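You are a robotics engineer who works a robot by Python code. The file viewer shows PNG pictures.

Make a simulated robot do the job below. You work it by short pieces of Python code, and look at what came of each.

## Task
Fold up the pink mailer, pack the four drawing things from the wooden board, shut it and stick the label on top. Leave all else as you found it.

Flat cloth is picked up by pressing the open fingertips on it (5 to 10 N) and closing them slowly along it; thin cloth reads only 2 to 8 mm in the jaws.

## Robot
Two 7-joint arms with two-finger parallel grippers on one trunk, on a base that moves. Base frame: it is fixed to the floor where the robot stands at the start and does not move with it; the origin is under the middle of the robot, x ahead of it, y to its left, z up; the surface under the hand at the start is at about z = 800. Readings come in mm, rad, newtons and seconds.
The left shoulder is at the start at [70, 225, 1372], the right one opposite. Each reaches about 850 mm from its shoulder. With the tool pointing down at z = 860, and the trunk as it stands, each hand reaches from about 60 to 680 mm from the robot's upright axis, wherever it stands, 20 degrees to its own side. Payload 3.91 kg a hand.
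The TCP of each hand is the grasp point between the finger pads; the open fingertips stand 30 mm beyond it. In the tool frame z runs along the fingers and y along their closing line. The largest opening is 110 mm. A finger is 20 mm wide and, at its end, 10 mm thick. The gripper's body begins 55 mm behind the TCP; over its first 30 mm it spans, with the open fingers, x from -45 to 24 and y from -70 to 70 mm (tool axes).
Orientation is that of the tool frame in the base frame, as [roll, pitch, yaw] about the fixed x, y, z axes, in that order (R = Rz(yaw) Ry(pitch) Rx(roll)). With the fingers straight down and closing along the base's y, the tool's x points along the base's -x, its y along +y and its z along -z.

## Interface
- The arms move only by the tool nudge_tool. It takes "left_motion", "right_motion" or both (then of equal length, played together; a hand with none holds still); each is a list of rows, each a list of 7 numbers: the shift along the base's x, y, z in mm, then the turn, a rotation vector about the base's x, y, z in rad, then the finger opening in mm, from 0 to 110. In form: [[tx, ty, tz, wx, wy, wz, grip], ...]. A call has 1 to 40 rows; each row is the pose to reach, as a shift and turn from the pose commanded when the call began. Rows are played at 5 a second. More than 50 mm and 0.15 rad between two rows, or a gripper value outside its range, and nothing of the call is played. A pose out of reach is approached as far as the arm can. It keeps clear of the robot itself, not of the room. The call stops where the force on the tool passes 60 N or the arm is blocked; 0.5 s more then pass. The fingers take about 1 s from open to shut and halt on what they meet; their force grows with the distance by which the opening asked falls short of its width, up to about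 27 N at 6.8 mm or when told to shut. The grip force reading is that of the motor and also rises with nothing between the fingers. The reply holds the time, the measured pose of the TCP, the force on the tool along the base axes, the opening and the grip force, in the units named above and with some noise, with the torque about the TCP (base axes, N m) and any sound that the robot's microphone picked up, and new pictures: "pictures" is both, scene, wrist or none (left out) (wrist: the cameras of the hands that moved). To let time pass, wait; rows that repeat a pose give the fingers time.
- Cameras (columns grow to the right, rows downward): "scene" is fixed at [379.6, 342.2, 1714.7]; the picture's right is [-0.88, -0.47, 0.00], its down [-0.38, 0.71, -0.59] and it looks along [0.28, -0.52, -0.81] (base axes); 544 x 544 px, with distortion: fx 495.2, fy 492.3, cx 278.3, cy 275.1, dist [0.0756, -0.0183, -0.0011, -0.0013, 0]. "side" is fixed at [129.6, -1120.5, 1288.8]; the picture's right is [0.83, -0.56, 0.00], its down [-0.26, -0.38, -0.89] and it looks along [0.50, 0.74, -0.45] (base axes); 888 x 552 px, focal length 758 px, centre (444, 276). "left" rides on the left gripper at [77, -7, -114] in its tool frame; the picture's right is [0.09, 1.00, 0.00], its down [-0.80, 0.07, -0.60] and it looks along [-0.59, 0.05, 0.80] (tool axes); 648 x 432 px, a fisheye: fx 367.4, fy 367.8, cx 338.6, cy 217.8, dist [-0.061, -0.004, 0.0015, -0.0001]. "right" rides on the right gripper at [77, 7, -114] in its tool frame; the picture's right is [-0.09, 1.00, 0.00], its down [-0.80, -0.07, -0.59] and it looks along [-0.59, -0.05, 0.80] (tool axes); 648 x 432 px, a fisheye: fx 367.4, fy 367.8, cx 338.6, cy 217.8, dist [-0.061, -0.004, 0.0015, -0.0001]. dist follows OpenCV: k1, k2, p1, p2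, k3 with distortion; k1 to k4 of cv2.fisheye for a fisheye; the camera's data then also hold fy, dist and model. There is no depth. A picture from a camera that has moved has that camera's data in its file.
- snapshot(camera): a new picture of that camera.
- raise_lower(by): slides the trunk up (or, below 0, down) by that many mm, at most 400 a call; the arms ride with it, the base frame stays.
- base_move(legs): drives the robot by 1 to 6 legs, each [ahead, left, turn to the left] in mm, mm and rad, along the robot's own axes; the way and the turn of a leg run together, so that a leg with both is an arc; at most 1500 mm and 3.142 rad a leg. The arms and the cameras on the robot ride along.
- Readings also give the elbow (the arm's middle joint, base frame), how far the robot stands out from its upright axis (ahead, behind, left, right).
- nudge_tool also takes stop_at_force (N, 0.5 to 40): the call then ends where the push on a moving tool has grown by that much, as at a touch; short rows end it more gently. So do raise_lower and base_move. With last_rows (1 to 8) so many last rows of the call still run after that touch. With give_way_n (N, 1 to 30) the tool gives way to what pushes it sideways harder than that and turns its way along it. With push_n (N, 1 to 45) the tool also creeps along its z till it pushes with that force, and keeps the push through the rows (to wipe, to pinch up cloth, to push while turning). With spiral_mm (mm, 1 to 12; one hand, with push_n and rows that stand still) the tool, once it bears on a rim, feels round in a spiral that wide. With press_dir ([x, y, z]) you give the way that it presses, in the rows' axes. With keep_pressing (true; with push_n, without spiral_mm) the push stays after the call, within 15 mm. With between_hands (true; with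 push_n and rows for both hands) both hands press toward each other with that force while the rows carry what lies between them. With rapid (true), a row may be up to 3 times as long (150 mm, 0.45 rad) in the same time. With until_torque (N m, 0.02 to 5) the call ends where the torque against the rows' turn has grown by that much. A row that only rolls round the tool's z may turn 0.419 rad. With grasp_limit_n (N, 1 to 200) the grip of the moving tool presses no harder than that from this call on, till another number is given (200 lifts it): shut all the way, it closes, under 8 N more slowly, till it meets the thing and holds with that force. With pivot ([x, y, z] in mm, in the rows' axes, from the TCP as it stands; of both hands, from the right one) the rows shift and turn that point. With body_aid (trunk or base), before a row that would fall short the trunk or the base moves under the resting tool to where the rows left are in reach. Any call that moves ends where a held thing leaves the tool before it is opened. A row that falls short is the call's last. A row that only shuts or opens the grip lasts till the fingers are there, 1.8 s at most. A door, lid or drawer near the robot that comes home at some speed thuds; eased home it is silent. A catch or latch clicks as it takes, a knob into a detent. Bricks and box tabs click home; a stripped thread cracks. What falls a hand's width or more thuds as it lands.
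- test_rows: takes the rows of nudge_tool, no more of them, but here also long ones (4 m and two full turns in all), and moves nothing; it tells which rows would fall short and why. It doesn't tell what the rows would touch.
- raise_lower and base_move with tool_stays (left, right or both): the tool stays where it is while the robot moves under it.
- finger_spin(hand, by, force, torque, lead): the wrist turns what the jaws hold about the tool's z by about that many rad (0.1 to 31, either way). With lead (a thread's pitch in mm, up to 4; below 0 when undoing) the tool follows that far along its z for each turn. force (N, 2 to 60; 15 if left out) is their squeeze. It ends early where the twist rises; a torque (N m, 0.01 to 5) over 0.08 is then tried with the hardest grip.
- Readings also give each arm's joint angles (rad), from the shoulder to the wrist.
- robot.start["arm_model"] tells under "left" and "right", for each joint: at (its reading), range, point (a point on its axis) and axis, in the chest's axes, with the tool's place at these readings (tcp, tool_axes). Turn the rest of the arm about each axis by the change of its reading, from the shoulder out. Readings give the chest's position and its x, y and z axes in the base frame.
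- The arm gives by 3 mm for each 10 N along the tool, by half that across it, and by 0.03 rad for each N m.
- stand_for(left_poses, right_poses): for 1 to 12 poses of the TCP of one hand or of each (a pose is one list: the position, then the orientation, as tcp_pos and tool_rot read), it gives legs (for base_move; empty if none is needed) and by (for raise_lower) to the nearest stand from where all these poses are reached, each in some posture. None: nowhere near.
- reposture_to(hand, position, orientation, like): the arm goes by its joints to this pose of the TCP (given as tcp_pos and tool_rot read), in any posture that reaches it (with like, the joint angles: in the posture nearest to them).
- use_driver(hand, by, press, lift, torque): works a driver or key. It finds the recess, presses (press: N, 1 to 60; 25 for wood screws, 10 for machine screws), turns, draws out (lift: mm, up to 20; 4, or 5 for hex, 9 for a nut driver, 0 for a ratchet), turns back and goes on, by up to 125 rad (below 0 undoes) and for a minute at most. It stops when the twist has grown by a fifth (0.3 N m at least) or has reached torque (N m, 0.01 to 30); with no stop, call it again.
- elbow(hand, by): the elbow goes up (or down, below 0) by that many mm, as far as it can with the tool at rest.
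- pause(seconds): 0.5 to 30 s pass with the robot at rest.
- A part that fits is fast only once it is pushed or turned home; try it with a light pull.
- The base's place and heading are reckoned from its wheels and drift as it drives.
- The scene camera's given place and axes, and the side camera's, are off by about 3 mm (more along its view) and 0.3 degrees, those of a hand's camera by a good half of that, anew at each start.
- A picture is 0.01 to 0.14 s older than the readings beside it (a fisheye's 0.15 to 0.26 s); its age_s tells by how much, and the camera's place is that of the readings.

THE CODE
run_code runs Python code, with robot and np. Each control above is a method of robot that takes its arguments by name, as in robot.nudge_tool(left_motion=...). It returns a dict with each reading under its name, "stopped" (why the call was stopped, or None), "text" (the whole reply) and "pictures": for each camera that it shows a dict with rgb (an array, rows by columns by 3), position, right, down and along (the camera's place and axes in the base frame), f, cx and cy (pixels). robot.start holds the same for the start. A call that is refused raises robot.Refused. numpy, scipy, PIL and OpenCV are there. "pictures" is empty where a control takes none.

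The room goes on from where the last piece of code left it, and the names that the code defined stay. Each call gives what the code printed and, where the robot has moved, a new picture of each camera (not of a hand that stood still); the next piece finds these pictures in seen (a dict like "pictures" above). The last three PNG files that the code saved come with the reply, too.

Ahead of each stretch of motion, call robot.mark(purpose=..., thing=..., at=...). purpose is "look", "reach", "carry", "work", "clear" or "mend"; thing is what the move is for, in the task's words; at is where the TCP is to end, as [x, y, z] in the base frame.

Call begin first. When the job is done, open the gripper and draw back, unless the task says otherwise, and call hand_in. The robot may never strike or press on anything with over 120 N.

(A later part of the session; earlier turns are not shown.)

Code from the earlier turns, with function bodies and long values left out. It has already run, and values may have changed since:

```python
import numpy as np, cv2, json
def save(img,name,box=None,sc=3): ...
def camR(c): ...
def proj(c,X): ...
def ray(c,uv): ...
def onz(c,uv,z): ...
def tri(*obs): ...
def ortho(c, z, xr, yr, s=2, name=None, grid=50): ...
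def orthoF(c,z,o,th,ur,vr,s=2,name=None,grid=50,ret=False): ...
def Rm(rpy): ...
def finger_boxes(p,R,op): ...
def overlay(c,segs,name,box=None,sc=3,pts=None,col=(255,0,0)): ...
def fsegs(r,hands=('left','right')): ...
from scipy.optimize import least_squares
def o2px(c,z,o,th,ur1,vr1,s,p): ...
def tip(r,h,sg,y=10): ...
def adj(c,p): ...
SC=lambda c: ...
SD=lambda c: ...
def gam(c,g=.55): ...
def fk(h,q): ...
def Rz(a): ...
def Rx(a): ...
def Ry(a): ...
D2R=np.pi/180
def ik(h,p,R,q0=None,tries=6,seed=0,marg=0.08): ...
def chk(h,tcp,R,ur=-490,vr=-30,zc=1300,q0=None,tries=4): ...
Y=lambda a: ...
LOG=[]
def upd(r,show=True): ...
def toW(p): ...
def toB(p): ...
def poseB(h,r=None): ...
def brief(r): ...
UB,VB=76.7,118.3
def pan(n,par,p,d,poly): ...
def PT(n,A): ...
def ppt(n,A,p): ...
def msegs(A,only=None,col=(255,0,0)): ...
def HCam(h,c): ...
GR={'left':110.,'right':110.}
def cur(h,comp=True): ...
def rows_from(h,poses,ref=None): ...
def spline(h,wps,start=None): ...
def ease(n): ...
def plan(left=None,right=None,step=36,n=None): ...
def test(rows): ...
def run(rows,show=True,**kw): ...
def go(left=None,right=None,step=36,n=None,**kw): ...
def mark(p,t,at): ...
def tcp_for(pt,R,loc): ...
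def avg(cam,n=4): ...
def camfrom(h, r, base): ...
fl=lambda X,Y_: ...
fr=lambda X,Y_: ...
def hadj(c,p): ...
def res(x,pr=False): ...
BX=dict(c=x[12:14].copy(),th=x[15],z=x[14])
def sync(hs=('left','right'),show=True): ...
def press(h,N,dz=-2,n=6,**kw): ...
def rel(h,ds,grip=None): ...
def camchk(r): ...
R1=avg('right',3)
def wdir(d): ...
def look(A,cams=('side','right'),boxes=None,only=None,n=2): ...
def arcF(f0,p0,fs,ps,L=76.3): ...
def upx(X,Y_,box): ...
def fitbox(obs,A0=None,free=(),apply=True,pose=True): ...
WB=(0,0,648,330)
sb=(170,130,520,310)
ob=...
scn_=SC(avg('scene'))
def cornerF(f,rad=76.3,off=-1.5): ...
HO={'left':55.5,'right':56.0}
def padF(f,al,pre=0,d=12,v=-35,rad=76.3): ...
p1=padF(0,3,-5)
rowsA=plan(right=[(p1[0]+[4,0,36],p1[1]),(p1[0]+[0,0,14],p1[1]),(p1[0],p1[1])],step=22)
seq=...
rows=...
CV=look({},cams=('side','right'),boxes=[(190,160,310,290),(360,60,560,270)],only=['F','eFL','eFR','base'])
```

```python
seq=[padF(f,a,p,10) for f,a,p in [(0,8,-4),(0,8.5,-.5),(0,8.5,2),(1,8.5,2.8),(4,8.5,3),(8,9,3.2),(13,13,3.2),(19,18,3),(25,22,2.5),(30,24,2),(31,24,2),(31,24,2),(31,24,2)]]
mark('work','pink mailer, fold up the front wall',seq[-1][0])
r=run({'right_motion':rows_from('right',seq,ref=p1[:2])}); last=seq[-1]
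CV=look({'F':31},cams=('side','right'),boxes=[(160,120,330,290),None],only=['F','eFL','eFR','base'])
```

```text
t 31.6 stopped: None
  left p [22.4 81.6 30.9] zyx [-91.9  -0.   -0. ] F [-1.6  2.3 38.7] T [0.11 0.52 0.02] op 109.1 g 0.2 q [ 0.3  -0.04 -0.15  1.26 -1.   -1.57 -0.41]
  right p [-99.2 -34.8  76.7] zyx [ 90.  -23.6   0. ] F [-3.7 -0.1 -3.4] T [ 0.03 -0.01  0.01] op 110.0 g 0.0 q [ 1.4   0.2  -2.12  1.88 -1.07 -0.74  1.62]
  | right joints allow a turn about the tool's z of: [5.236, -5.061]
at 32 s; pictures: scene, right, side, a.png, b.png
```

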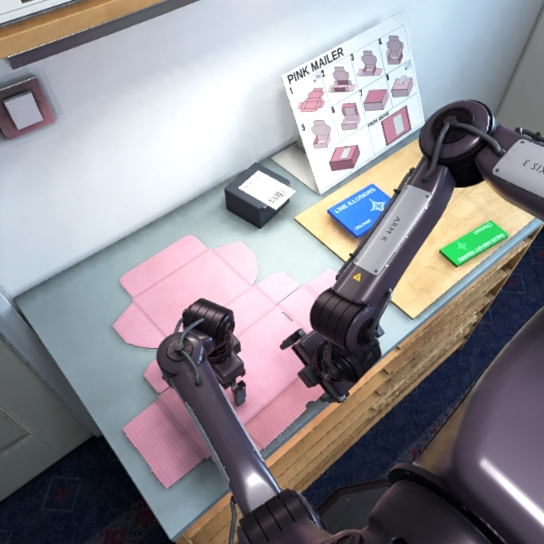

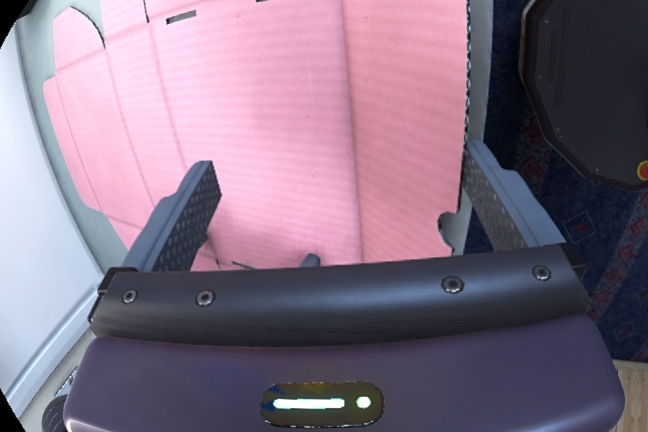

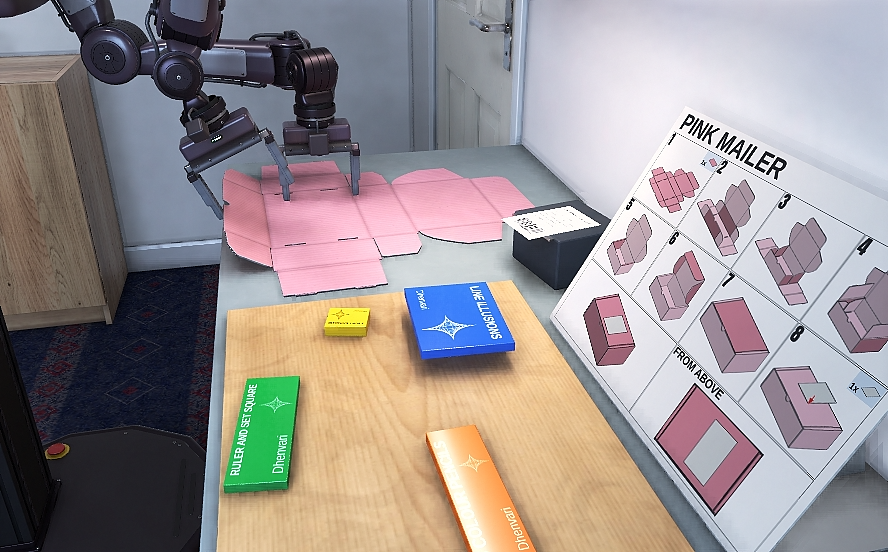

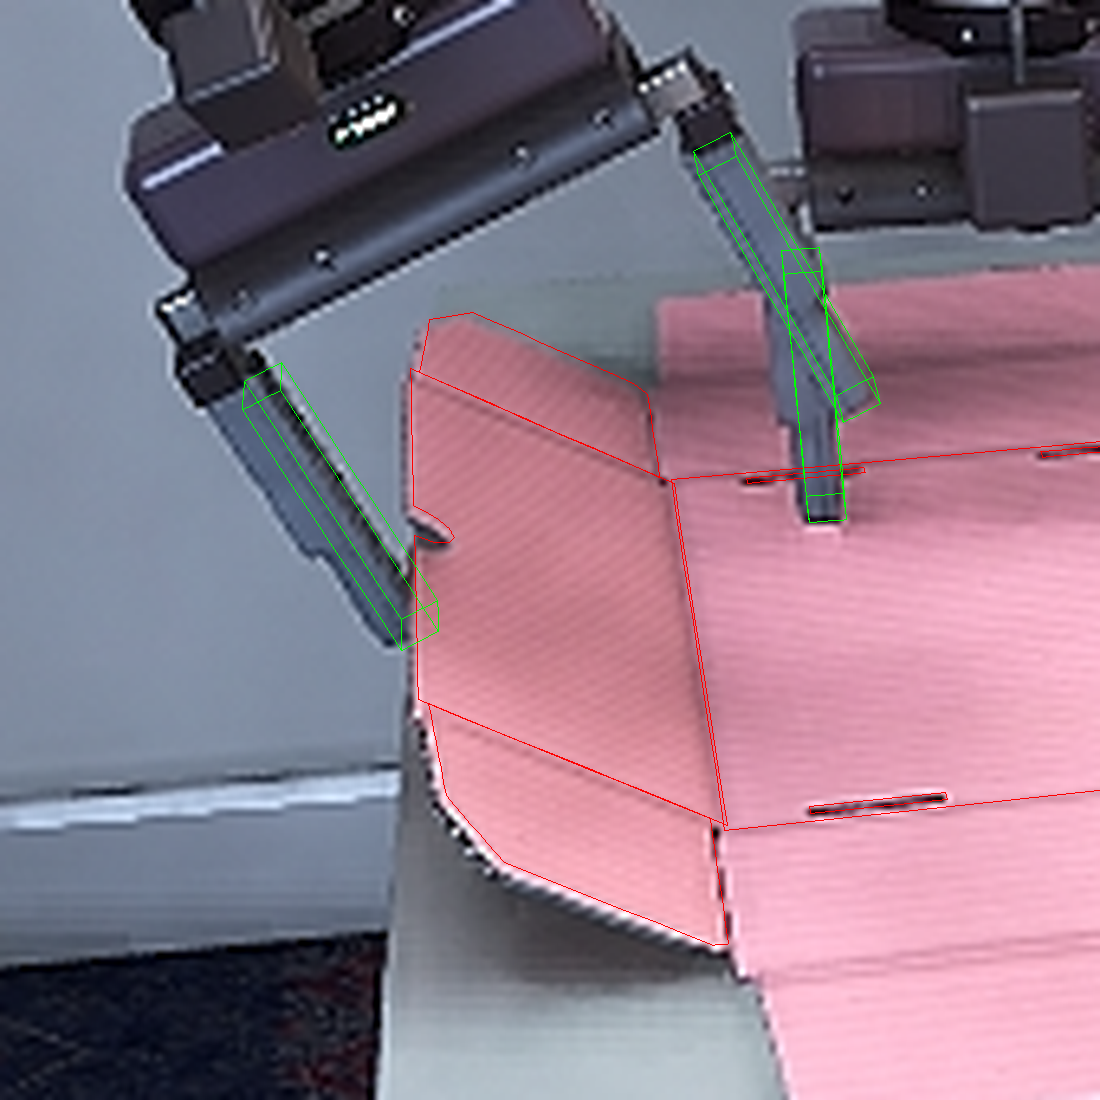

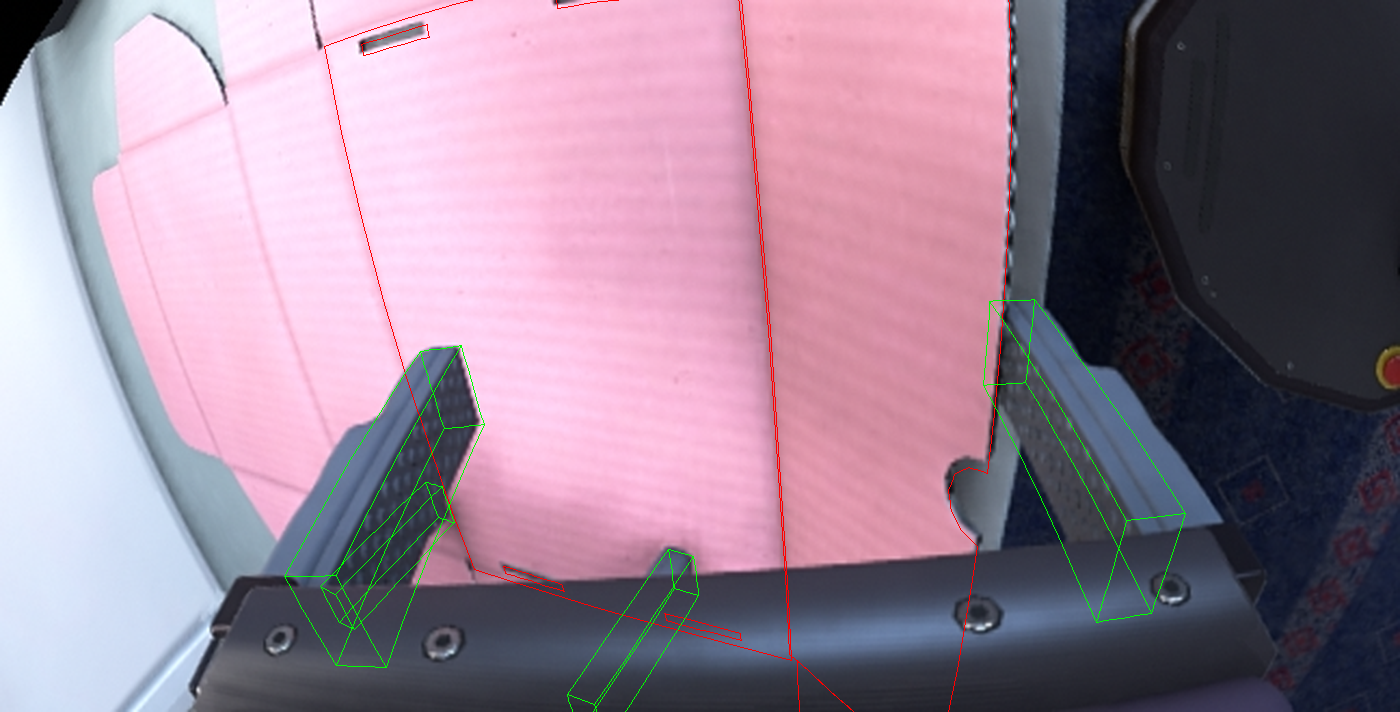

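```python
def pushF(f,al,pre=0,d=10,v=-35):
    if f+al<=90: return padF(f,al,pre,d,v)
    R=Ry(-al*D2R)@Y(90); return (tcp_for(cornerF(f,76.3-d)+[0,v,0],R,(0,HO['right']+pre,30)),R,110)
seq=[pushF(*a) for a in [(35,24,2.5,10),(44,24,2.5,11),(55,22,2,12,-37),(67,18,2,14,-39),(79,13,2,15,-41),(90,8,2,15,-43),(99,4,2,15,-44),(105,2,2,15,-45),(107,2,2,15,-45),(107,2,2,15,-45),(107,2,2,15,-45)]]
rows={'right_motion':rows_from('right',seq,ref=last[:2])}; r=test(rows)
if 'every row' in r['text']:
    mark('work','pink mailer, fold up the front wall',seq[-1][0]); r=run(rows); last=seq[-1]
CV=look({'F':107},cams=('side','left'),boxes=[(200,100,390,290),None],only=['F','eFL','eFR','base'])
```

```text
every row is in reach
t 33.9 stopped: None
  left p [22.4 81.6 30.9] zyx [-91.7   0.1   0.1] F [-1.   1.8 37.9] T [0.11 0.52 0.04] op 109.1 g 0.1 q [ 0.3  -0.04 -0.15  1.26 -1.   -1.57 -0.41]
  right p [ -4.4 -42.   89.6] zyx [89.8 -1.6  0.3] F [-3.2  2.4  0.3] T [ 0.06  0.2  -0.11] op 110.0 g 0.2 q [ 1.45  0.21 -1.98  1.42 -1.11 -0.08  1.2 ]
  | right joints allow a turn about the tool's z of: [1.92, -2.618]
at 34 s; pictures: scene, right, side, a.png, b.png
```

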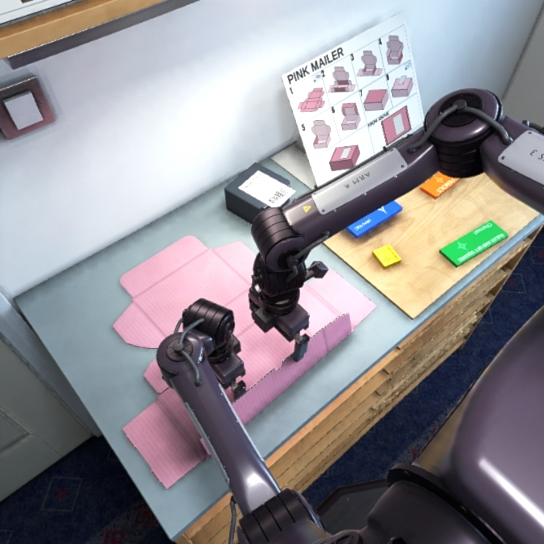

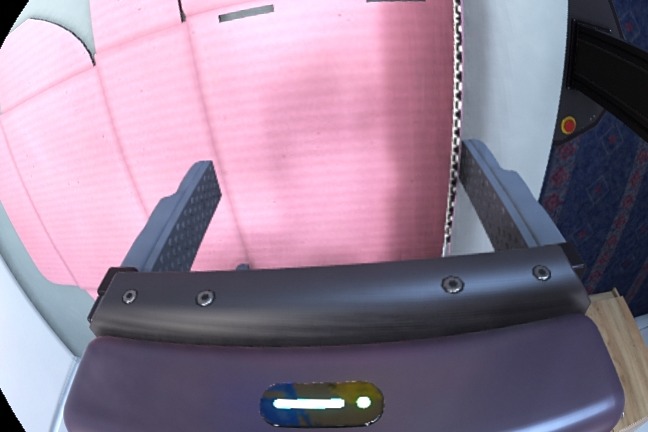

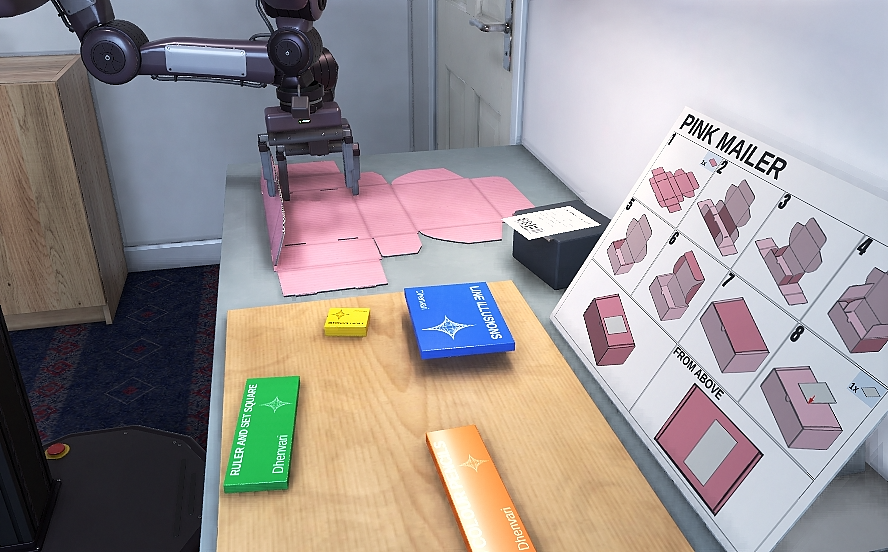

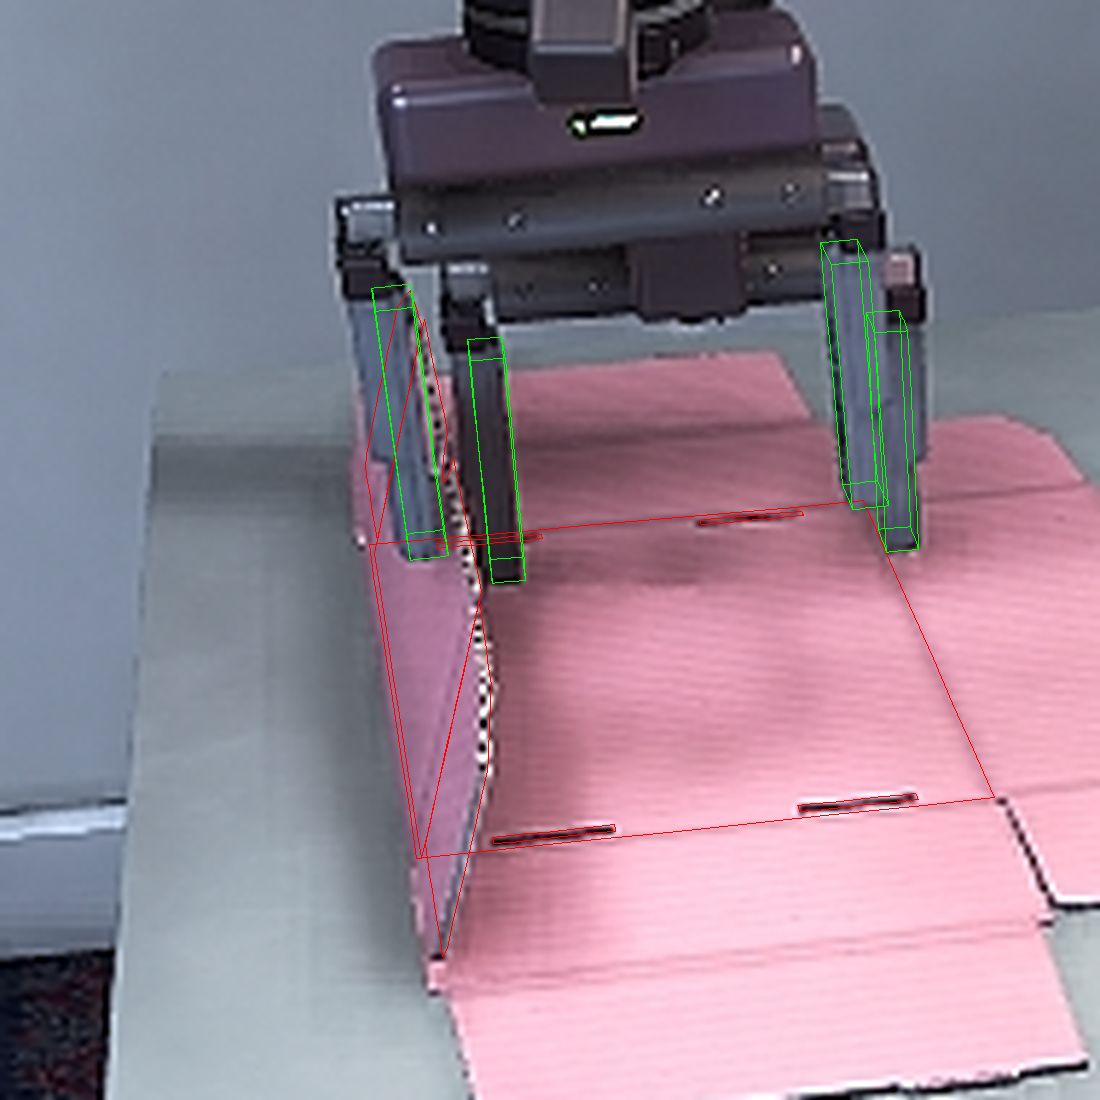

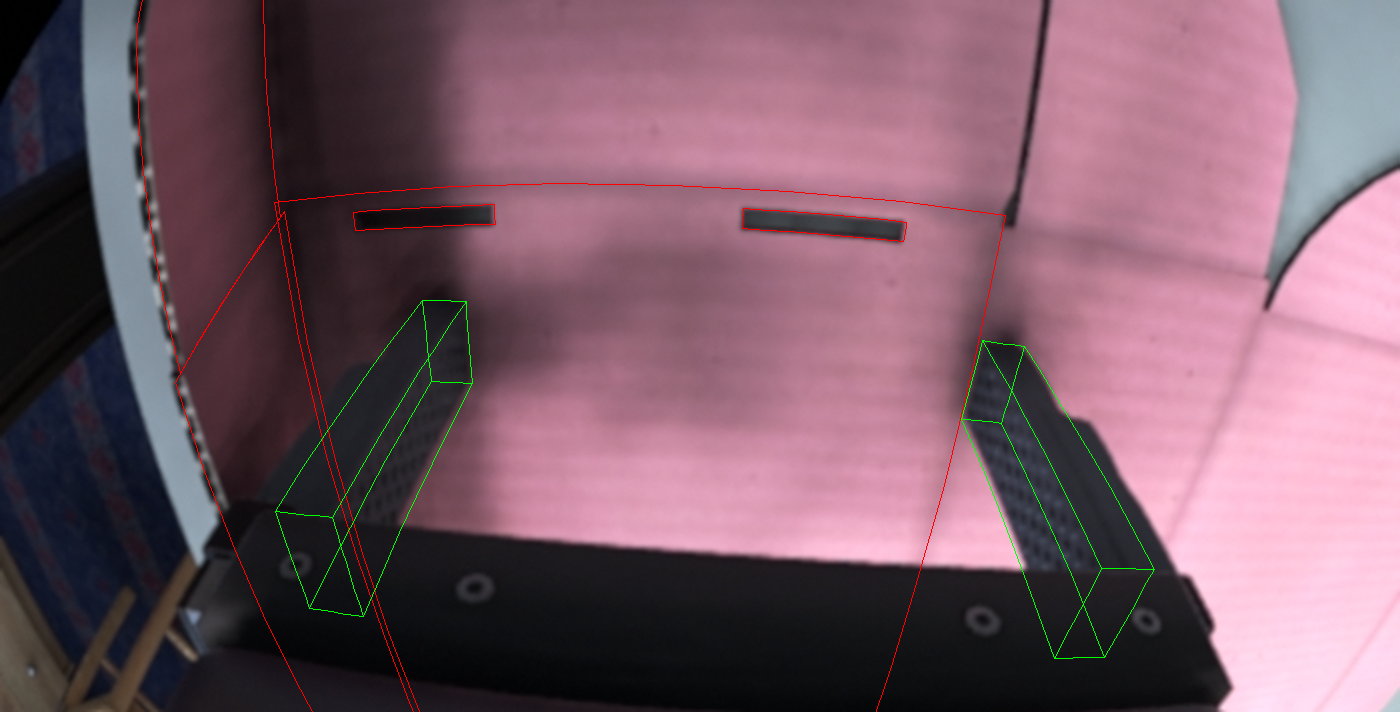

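```python
seq=[pushF(*a) for a in [(102,2,2,15,-45),(92,2,1,15,-45),(83,2,0,15,-45),(80,2,0,15,-45),(80,2,0,15,-45),(80,2,0,15,-45)]]
mark('clear','pink mailer, front wall',seq[-1][0]); r=run({'right_motion':rows_from('right',seq,ref=last[:2])}); last=seq[-1]
CV=look({'F':90},cams=('side','right'),boxes=[(200,100,390,290),None],only=['F','eFL','eFR','base'])
```

```text
t 35.2 stopped: None
  left p [22.4 81.5 30.9] zyx [-91.7   0.1   0.1] F [-1.   2.4 38. ] T [0.08 0.53 0.07] op 109.1 g 0.2 q [ 0.3  -0.05 -0.15  1.27 -1.   -1.57 -0.41]
  right p [-35.7 -45.   90. ] zyx [89.8 -2.   0.1] F [-0.4  0.1 -1.1] T [0.03 0.01 0.01] op 110.0 g 0.1 q [ 1.46  0.26 -1.99  1.57 -1.11 -0.14  1.28]
  | right joints allow a turn about the tool's z of: [1.92, -2.443]
at 35 s; pictures: scene, right, side, a.png, b.png
```

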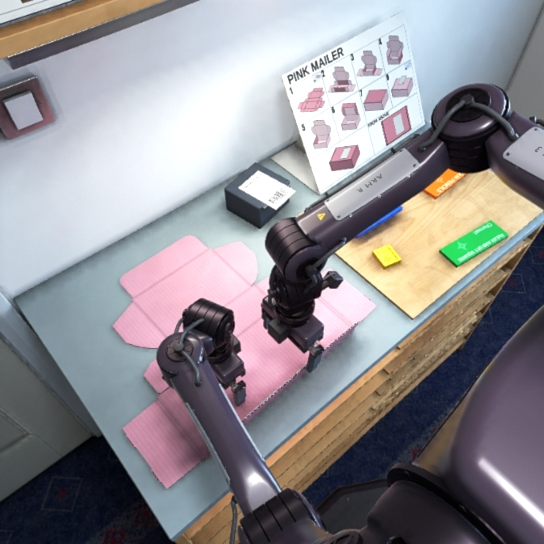

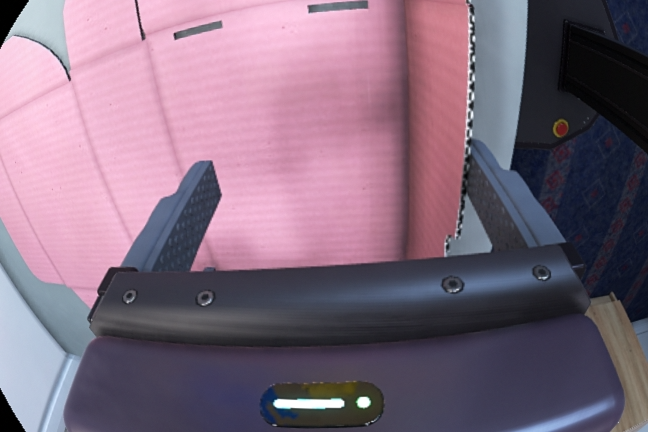

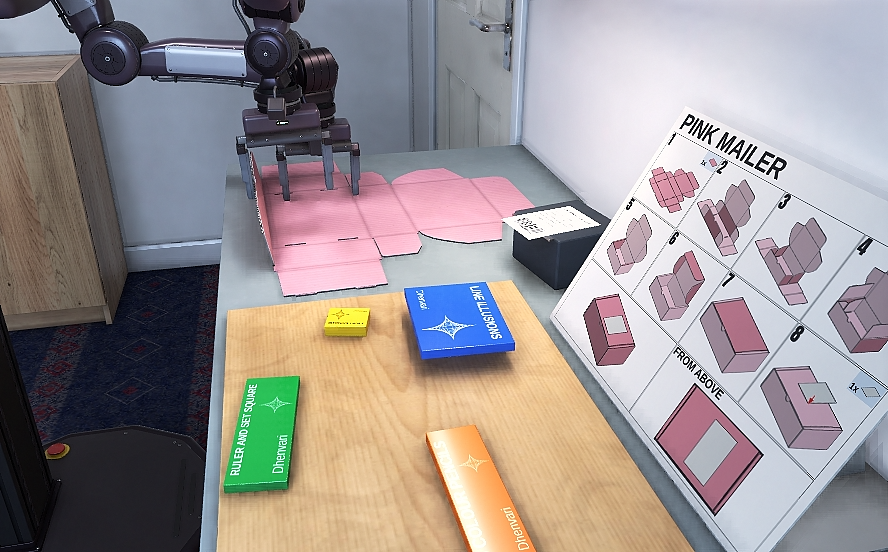

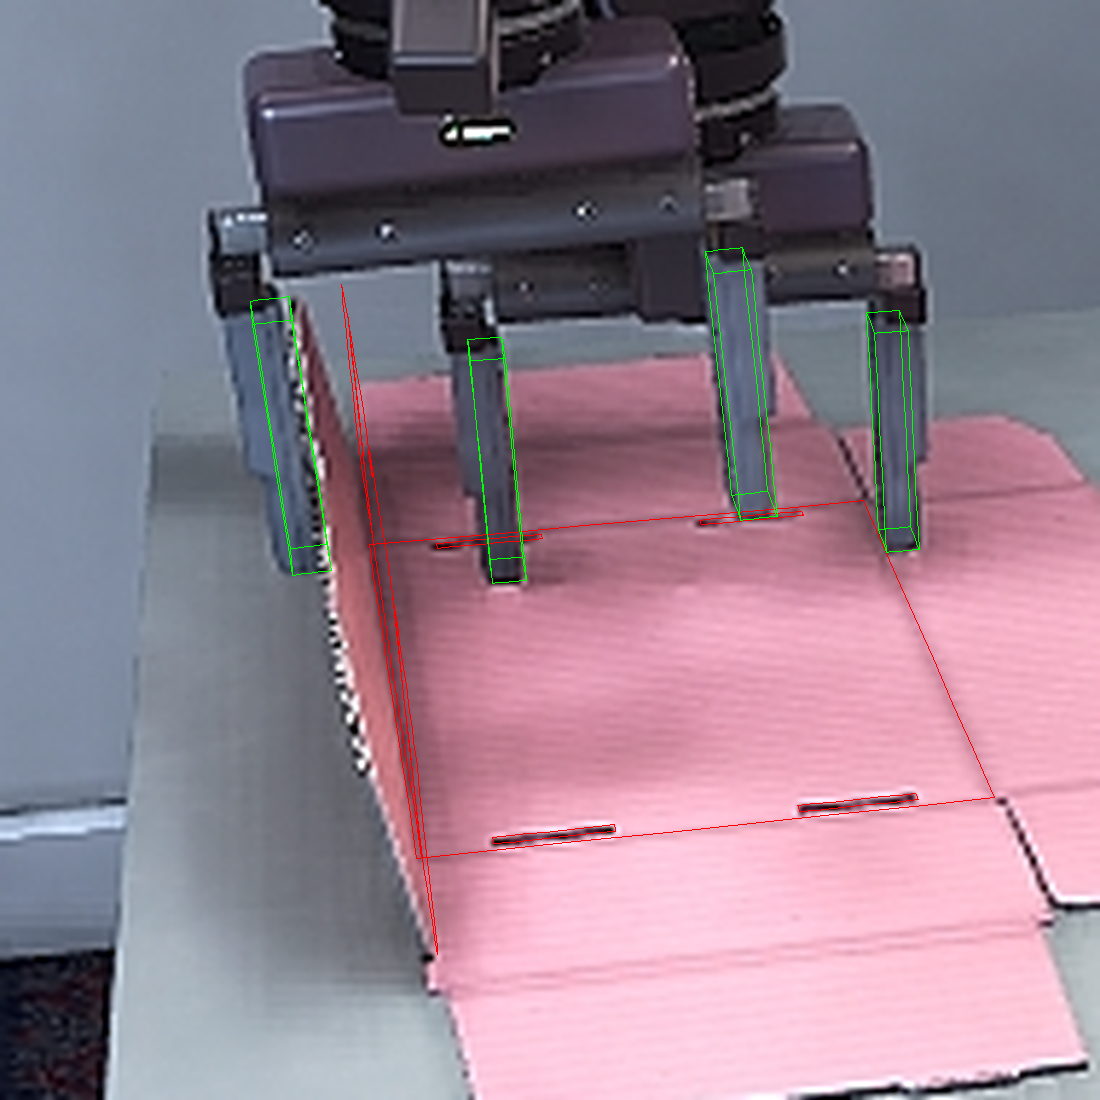

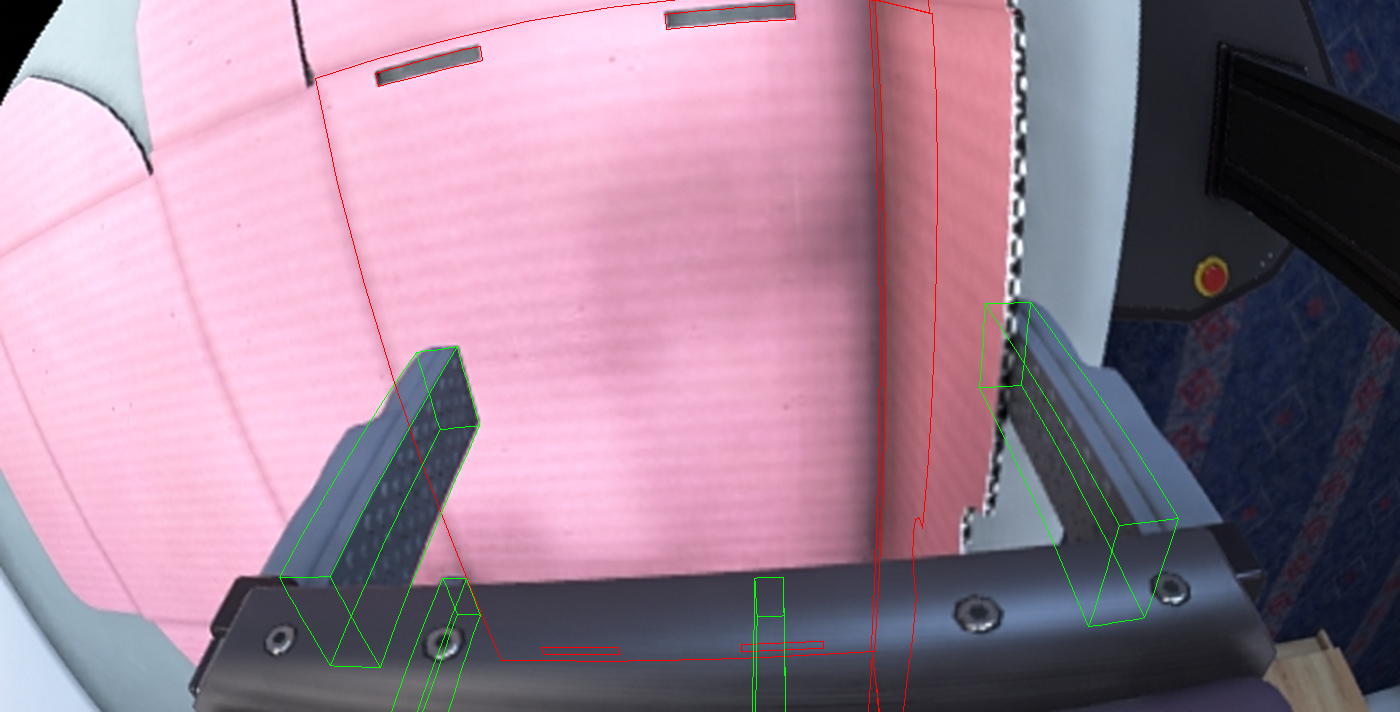

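```python
mark('work','pink mailer, hold its floor down',poseB('left')[0])
r=run({'left_motion':[[0,0,0,0,0,0,g] for g in (105,90,75,62,62)]},push_n=16,keep_pressing=True,show=False)
seq=[pushF(*a) for a in [(86,2,1,15,-45),(98,2,2,15,-46),(110,2,2,15,-47),(119,2,2,15,-48),(122,2,2,15,-48),(122,2,2,15,-48)]]
rows={'right_motion':rows_from('right',seq,ref=last[:2])}; t=test(rows)
if 'every row' in t['text']:
    mark('work','pink mailer, fold up the front wall',seq[-1][0]); r=run(rows); last=seq[-1]
    CV=look({'F':122},cams=('side','right'),boxes=[(200,100,390,290),None],only=['F','eFL','eFR','base'])
```

```text
every row is in reach
t 38.3 stopped: None
  left p [20.9 79.9 30.9] zyx [-91.6   0.1   0.1] F [0.1 0.8 1.1] T [-0.02 -0.05  0.06] op 83.4 g 0.0 q [ 0.28 -0.06 -0.14  1.3  -1.01 -1.59 -0.41]
  right p [ 11.6 -48.   81.5] zyx [90.  -1.8  0.1] F [-1.5 -0.1  0.7] T [ 0.02  0.07 -0.03] op 110.0 g 0.2 q [ 1.45  0.21 -1.99  1.38 -1.1  -0.06  1.16]
  | right joints allow a turn about the tool's z of: [2.094, -2.618]
  | stops so far: 1, the hardest at 89 N
at 38 s; hardest force stop 89 N; pictures: scene, right, left, side, a.png, b.png
```

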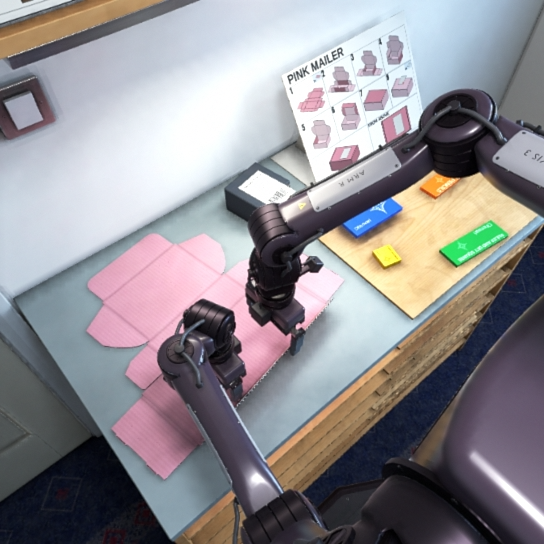

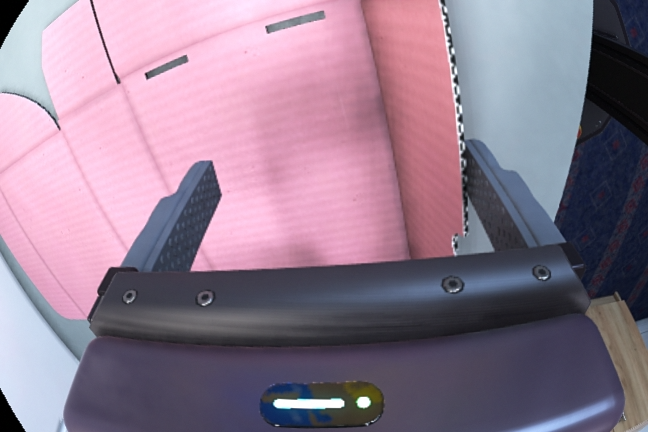

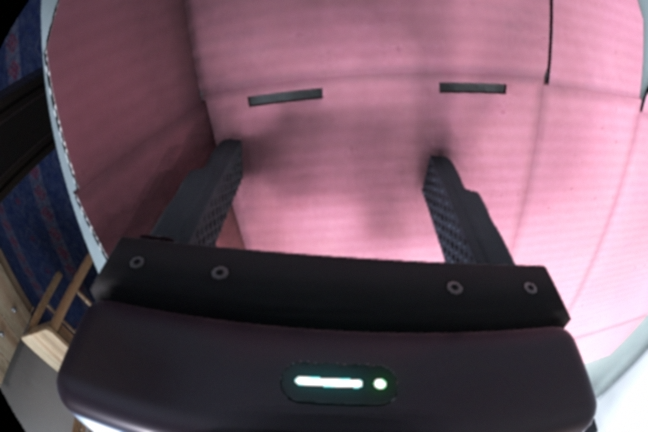

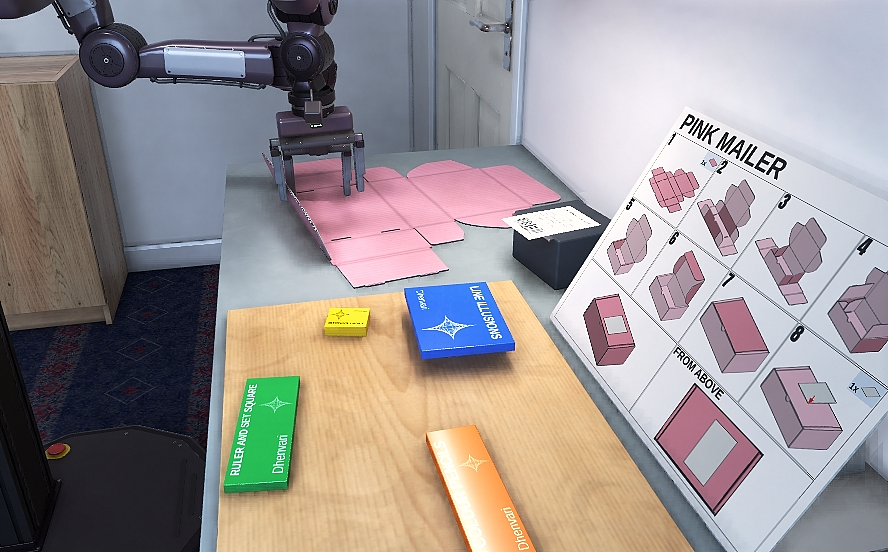

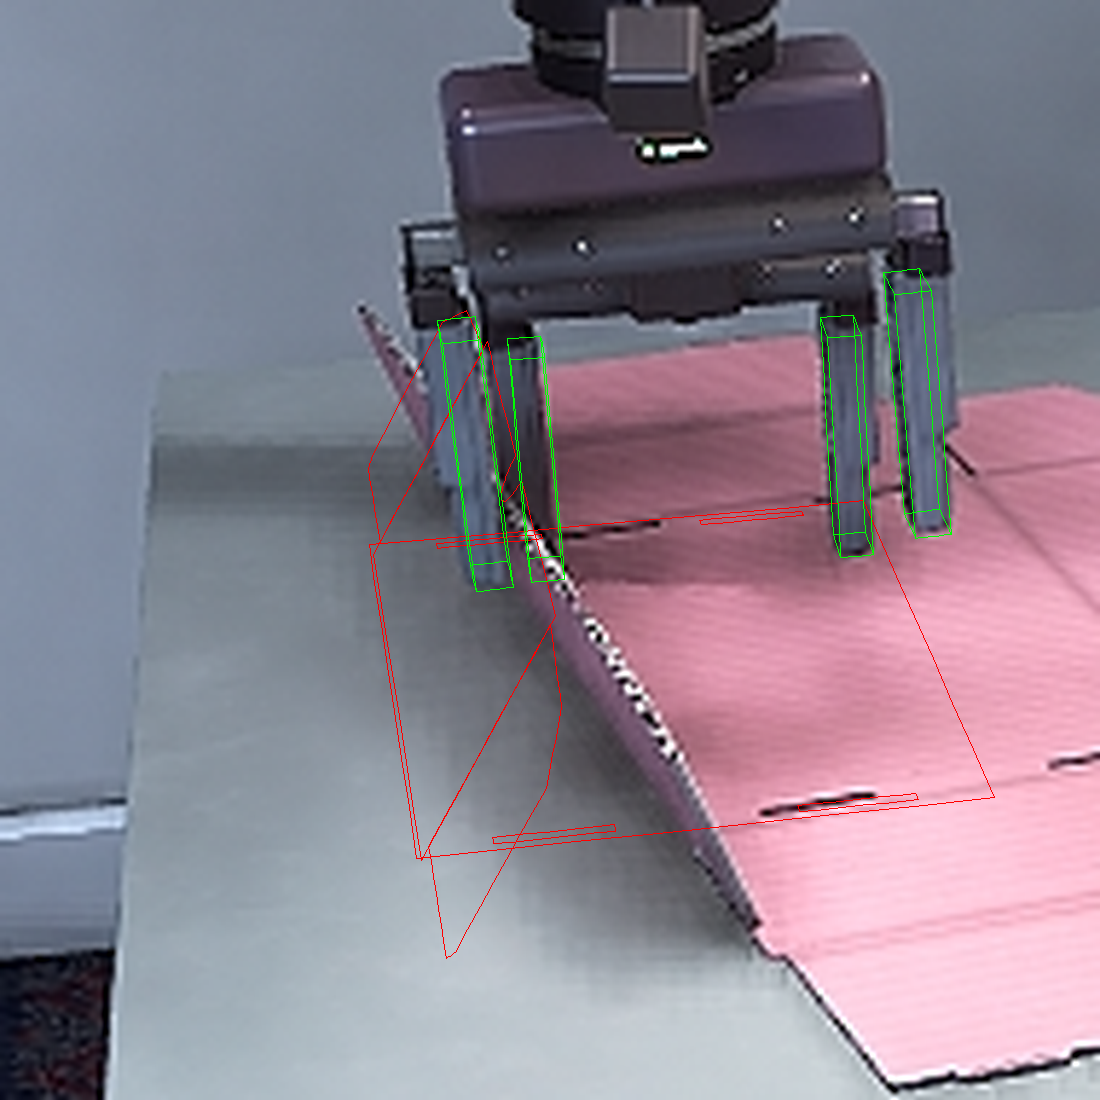

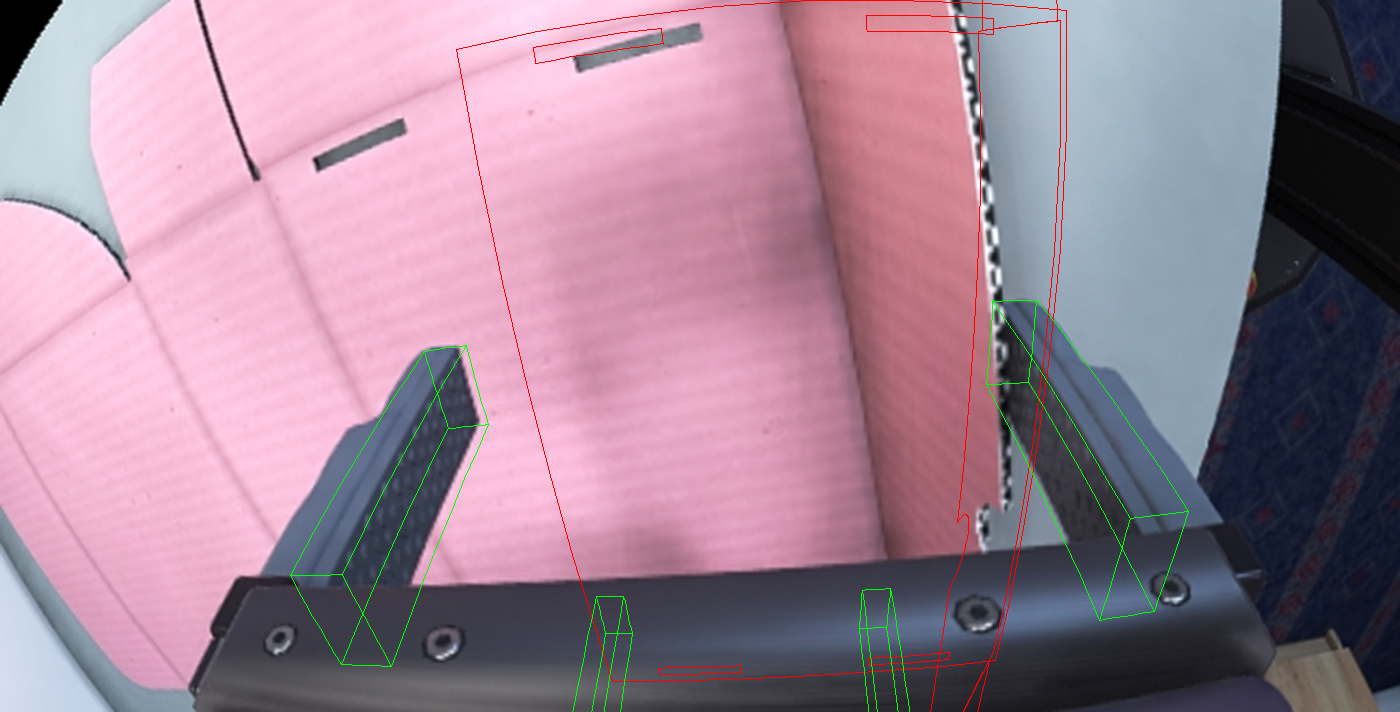

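```python
print(LOG[-2]['text'])
class Stop(Exception): pass
_run=run
def run(rows,show=True,allow=False,**kw):
    r=_run(rows,show,**kw)
    if r.get('stopped') and not allow and 'stop_at_force' not in kw:
        if not show: brief(r)
        raise Stop(r['stopped'])
    return r
GR['left']=83.4
CV['left']=HCam('left',avg('left',2)); sb=(200,100,390,290)
lp=lambda x,y:(x,y)
ob=[(CV['left'],(285.5,97),'base',(-40.5,112.1)),(CV['left'],(473,88.5),'base',(40.5,112.1)),(CV['left'],(547.5,83),'base',(78.8,115.2)),
(CV['right'],upx(638,48,WB),'base',(-40.5,-112.1)),(CV['right'],upx(360,145,WB),'base',(40.5,-112.1)),(CV['right'],upx(257,179,WB),'base',(78.8,-115.2)),(CV['right'],upx(129,279,WB),'base',(151.5,-107)),
(CV['side'],upx(818,804,sb),'base',(-40.5,-112.1)),(CV['side'],upx(890,1084,sb),'base',(-71,-274.5)),(CV['right'],upx(998,510,WB),'F',(-153,-10.5))]
A=fitbox(ob,{'F':85},free=('F',))
print(poseB('left'),poseB('right'))
CV=look(A,cams=('side','right','left'),boxes=[(230,120,580,300),None,None])
```

```text
time: 36.5
left_tcp_pos: [663.2, 42.1, 833.1]
left_tool_rot: [-3.138, -0.001, 1.201]
left_contact_force: [0.4, -0.1, -0.7]
left_mean force: [-1.35, 1.58, 21.88]
left_ft_torque: [0.04, 0.0, 0.05]
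left_opening: 79.3
left_grasp_force: 2.6
left_joint angles: [0.276, -0.059, -0.133, 1.306, -1.014, -1.593, -0.414]
left_elbow: [407.4, 261.8, 1036.9]
right_tcp_pos: [569.4, -57.2, 891.0]
right_tool_rot: [-3.109, 0.002, -1.914]
right_contact_force: [-0.9, -0.1, -0.5]
right_mean force: [-1.69, 0.31, 0.33]
right_ft_torque: [0.02, 0.02, 0.01]
right_opening: 110.0
right_grasp_force: 0.1
right_joint angles: [1.463, 0.258, -1.99, 1.583, -1.115, -0.145, 1.293]
right_elbow: [407.3, -263.7, 1282.9]
left joints allow a turn about the tool's z of: [3.142, -4.363]
trunk travel left (down, up): [-817.0, 123.0]
robot x, y, heading: [176.0, 127.1, -0.374]
stands out: [544.0, 265.0, 283.0, 356.0]
chest position: [180.5, 127.7, 1322.1]
chest axes: [[0.932, -0.3625, -0.0046], [0.3625, 0.932, 0.0001], [0.0042, -0.0017, 1.0]]
stops so far: 1, the hardest at 89 N
stopped in row 3 (left hand): the force on the tool passed its limit at 89 N (the readings are from after the stop); the commanded pose is now the measured one
shift [54.87  6.17  8.09] {'F': np.float64(71.5)} res [-0.5  0.2  0.5  0.2 -0.2  2.   0.  -0.7 -0.6 -0.4 -0.2  1.   1.1  0.9  0.5  0.  -0.4  0.2  0.6  1.9]
(array([-23.22,  77.78,  30.87]), array([[ 0.17,  0.99, -0.  ],
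       [ 0.99, -0.17,  0.  ],
       [ 0.  , -0.  , -1.  ]])) (array([-50.44, -47.54,  81.47]), array([[-0.14, -0.99,  0.03],
       [-0.99,  0.14, -0.  ],
       [-0.  , -0.03, -1.  ]]))
at 38 s; pictures: a.png, b.png, c.png
```

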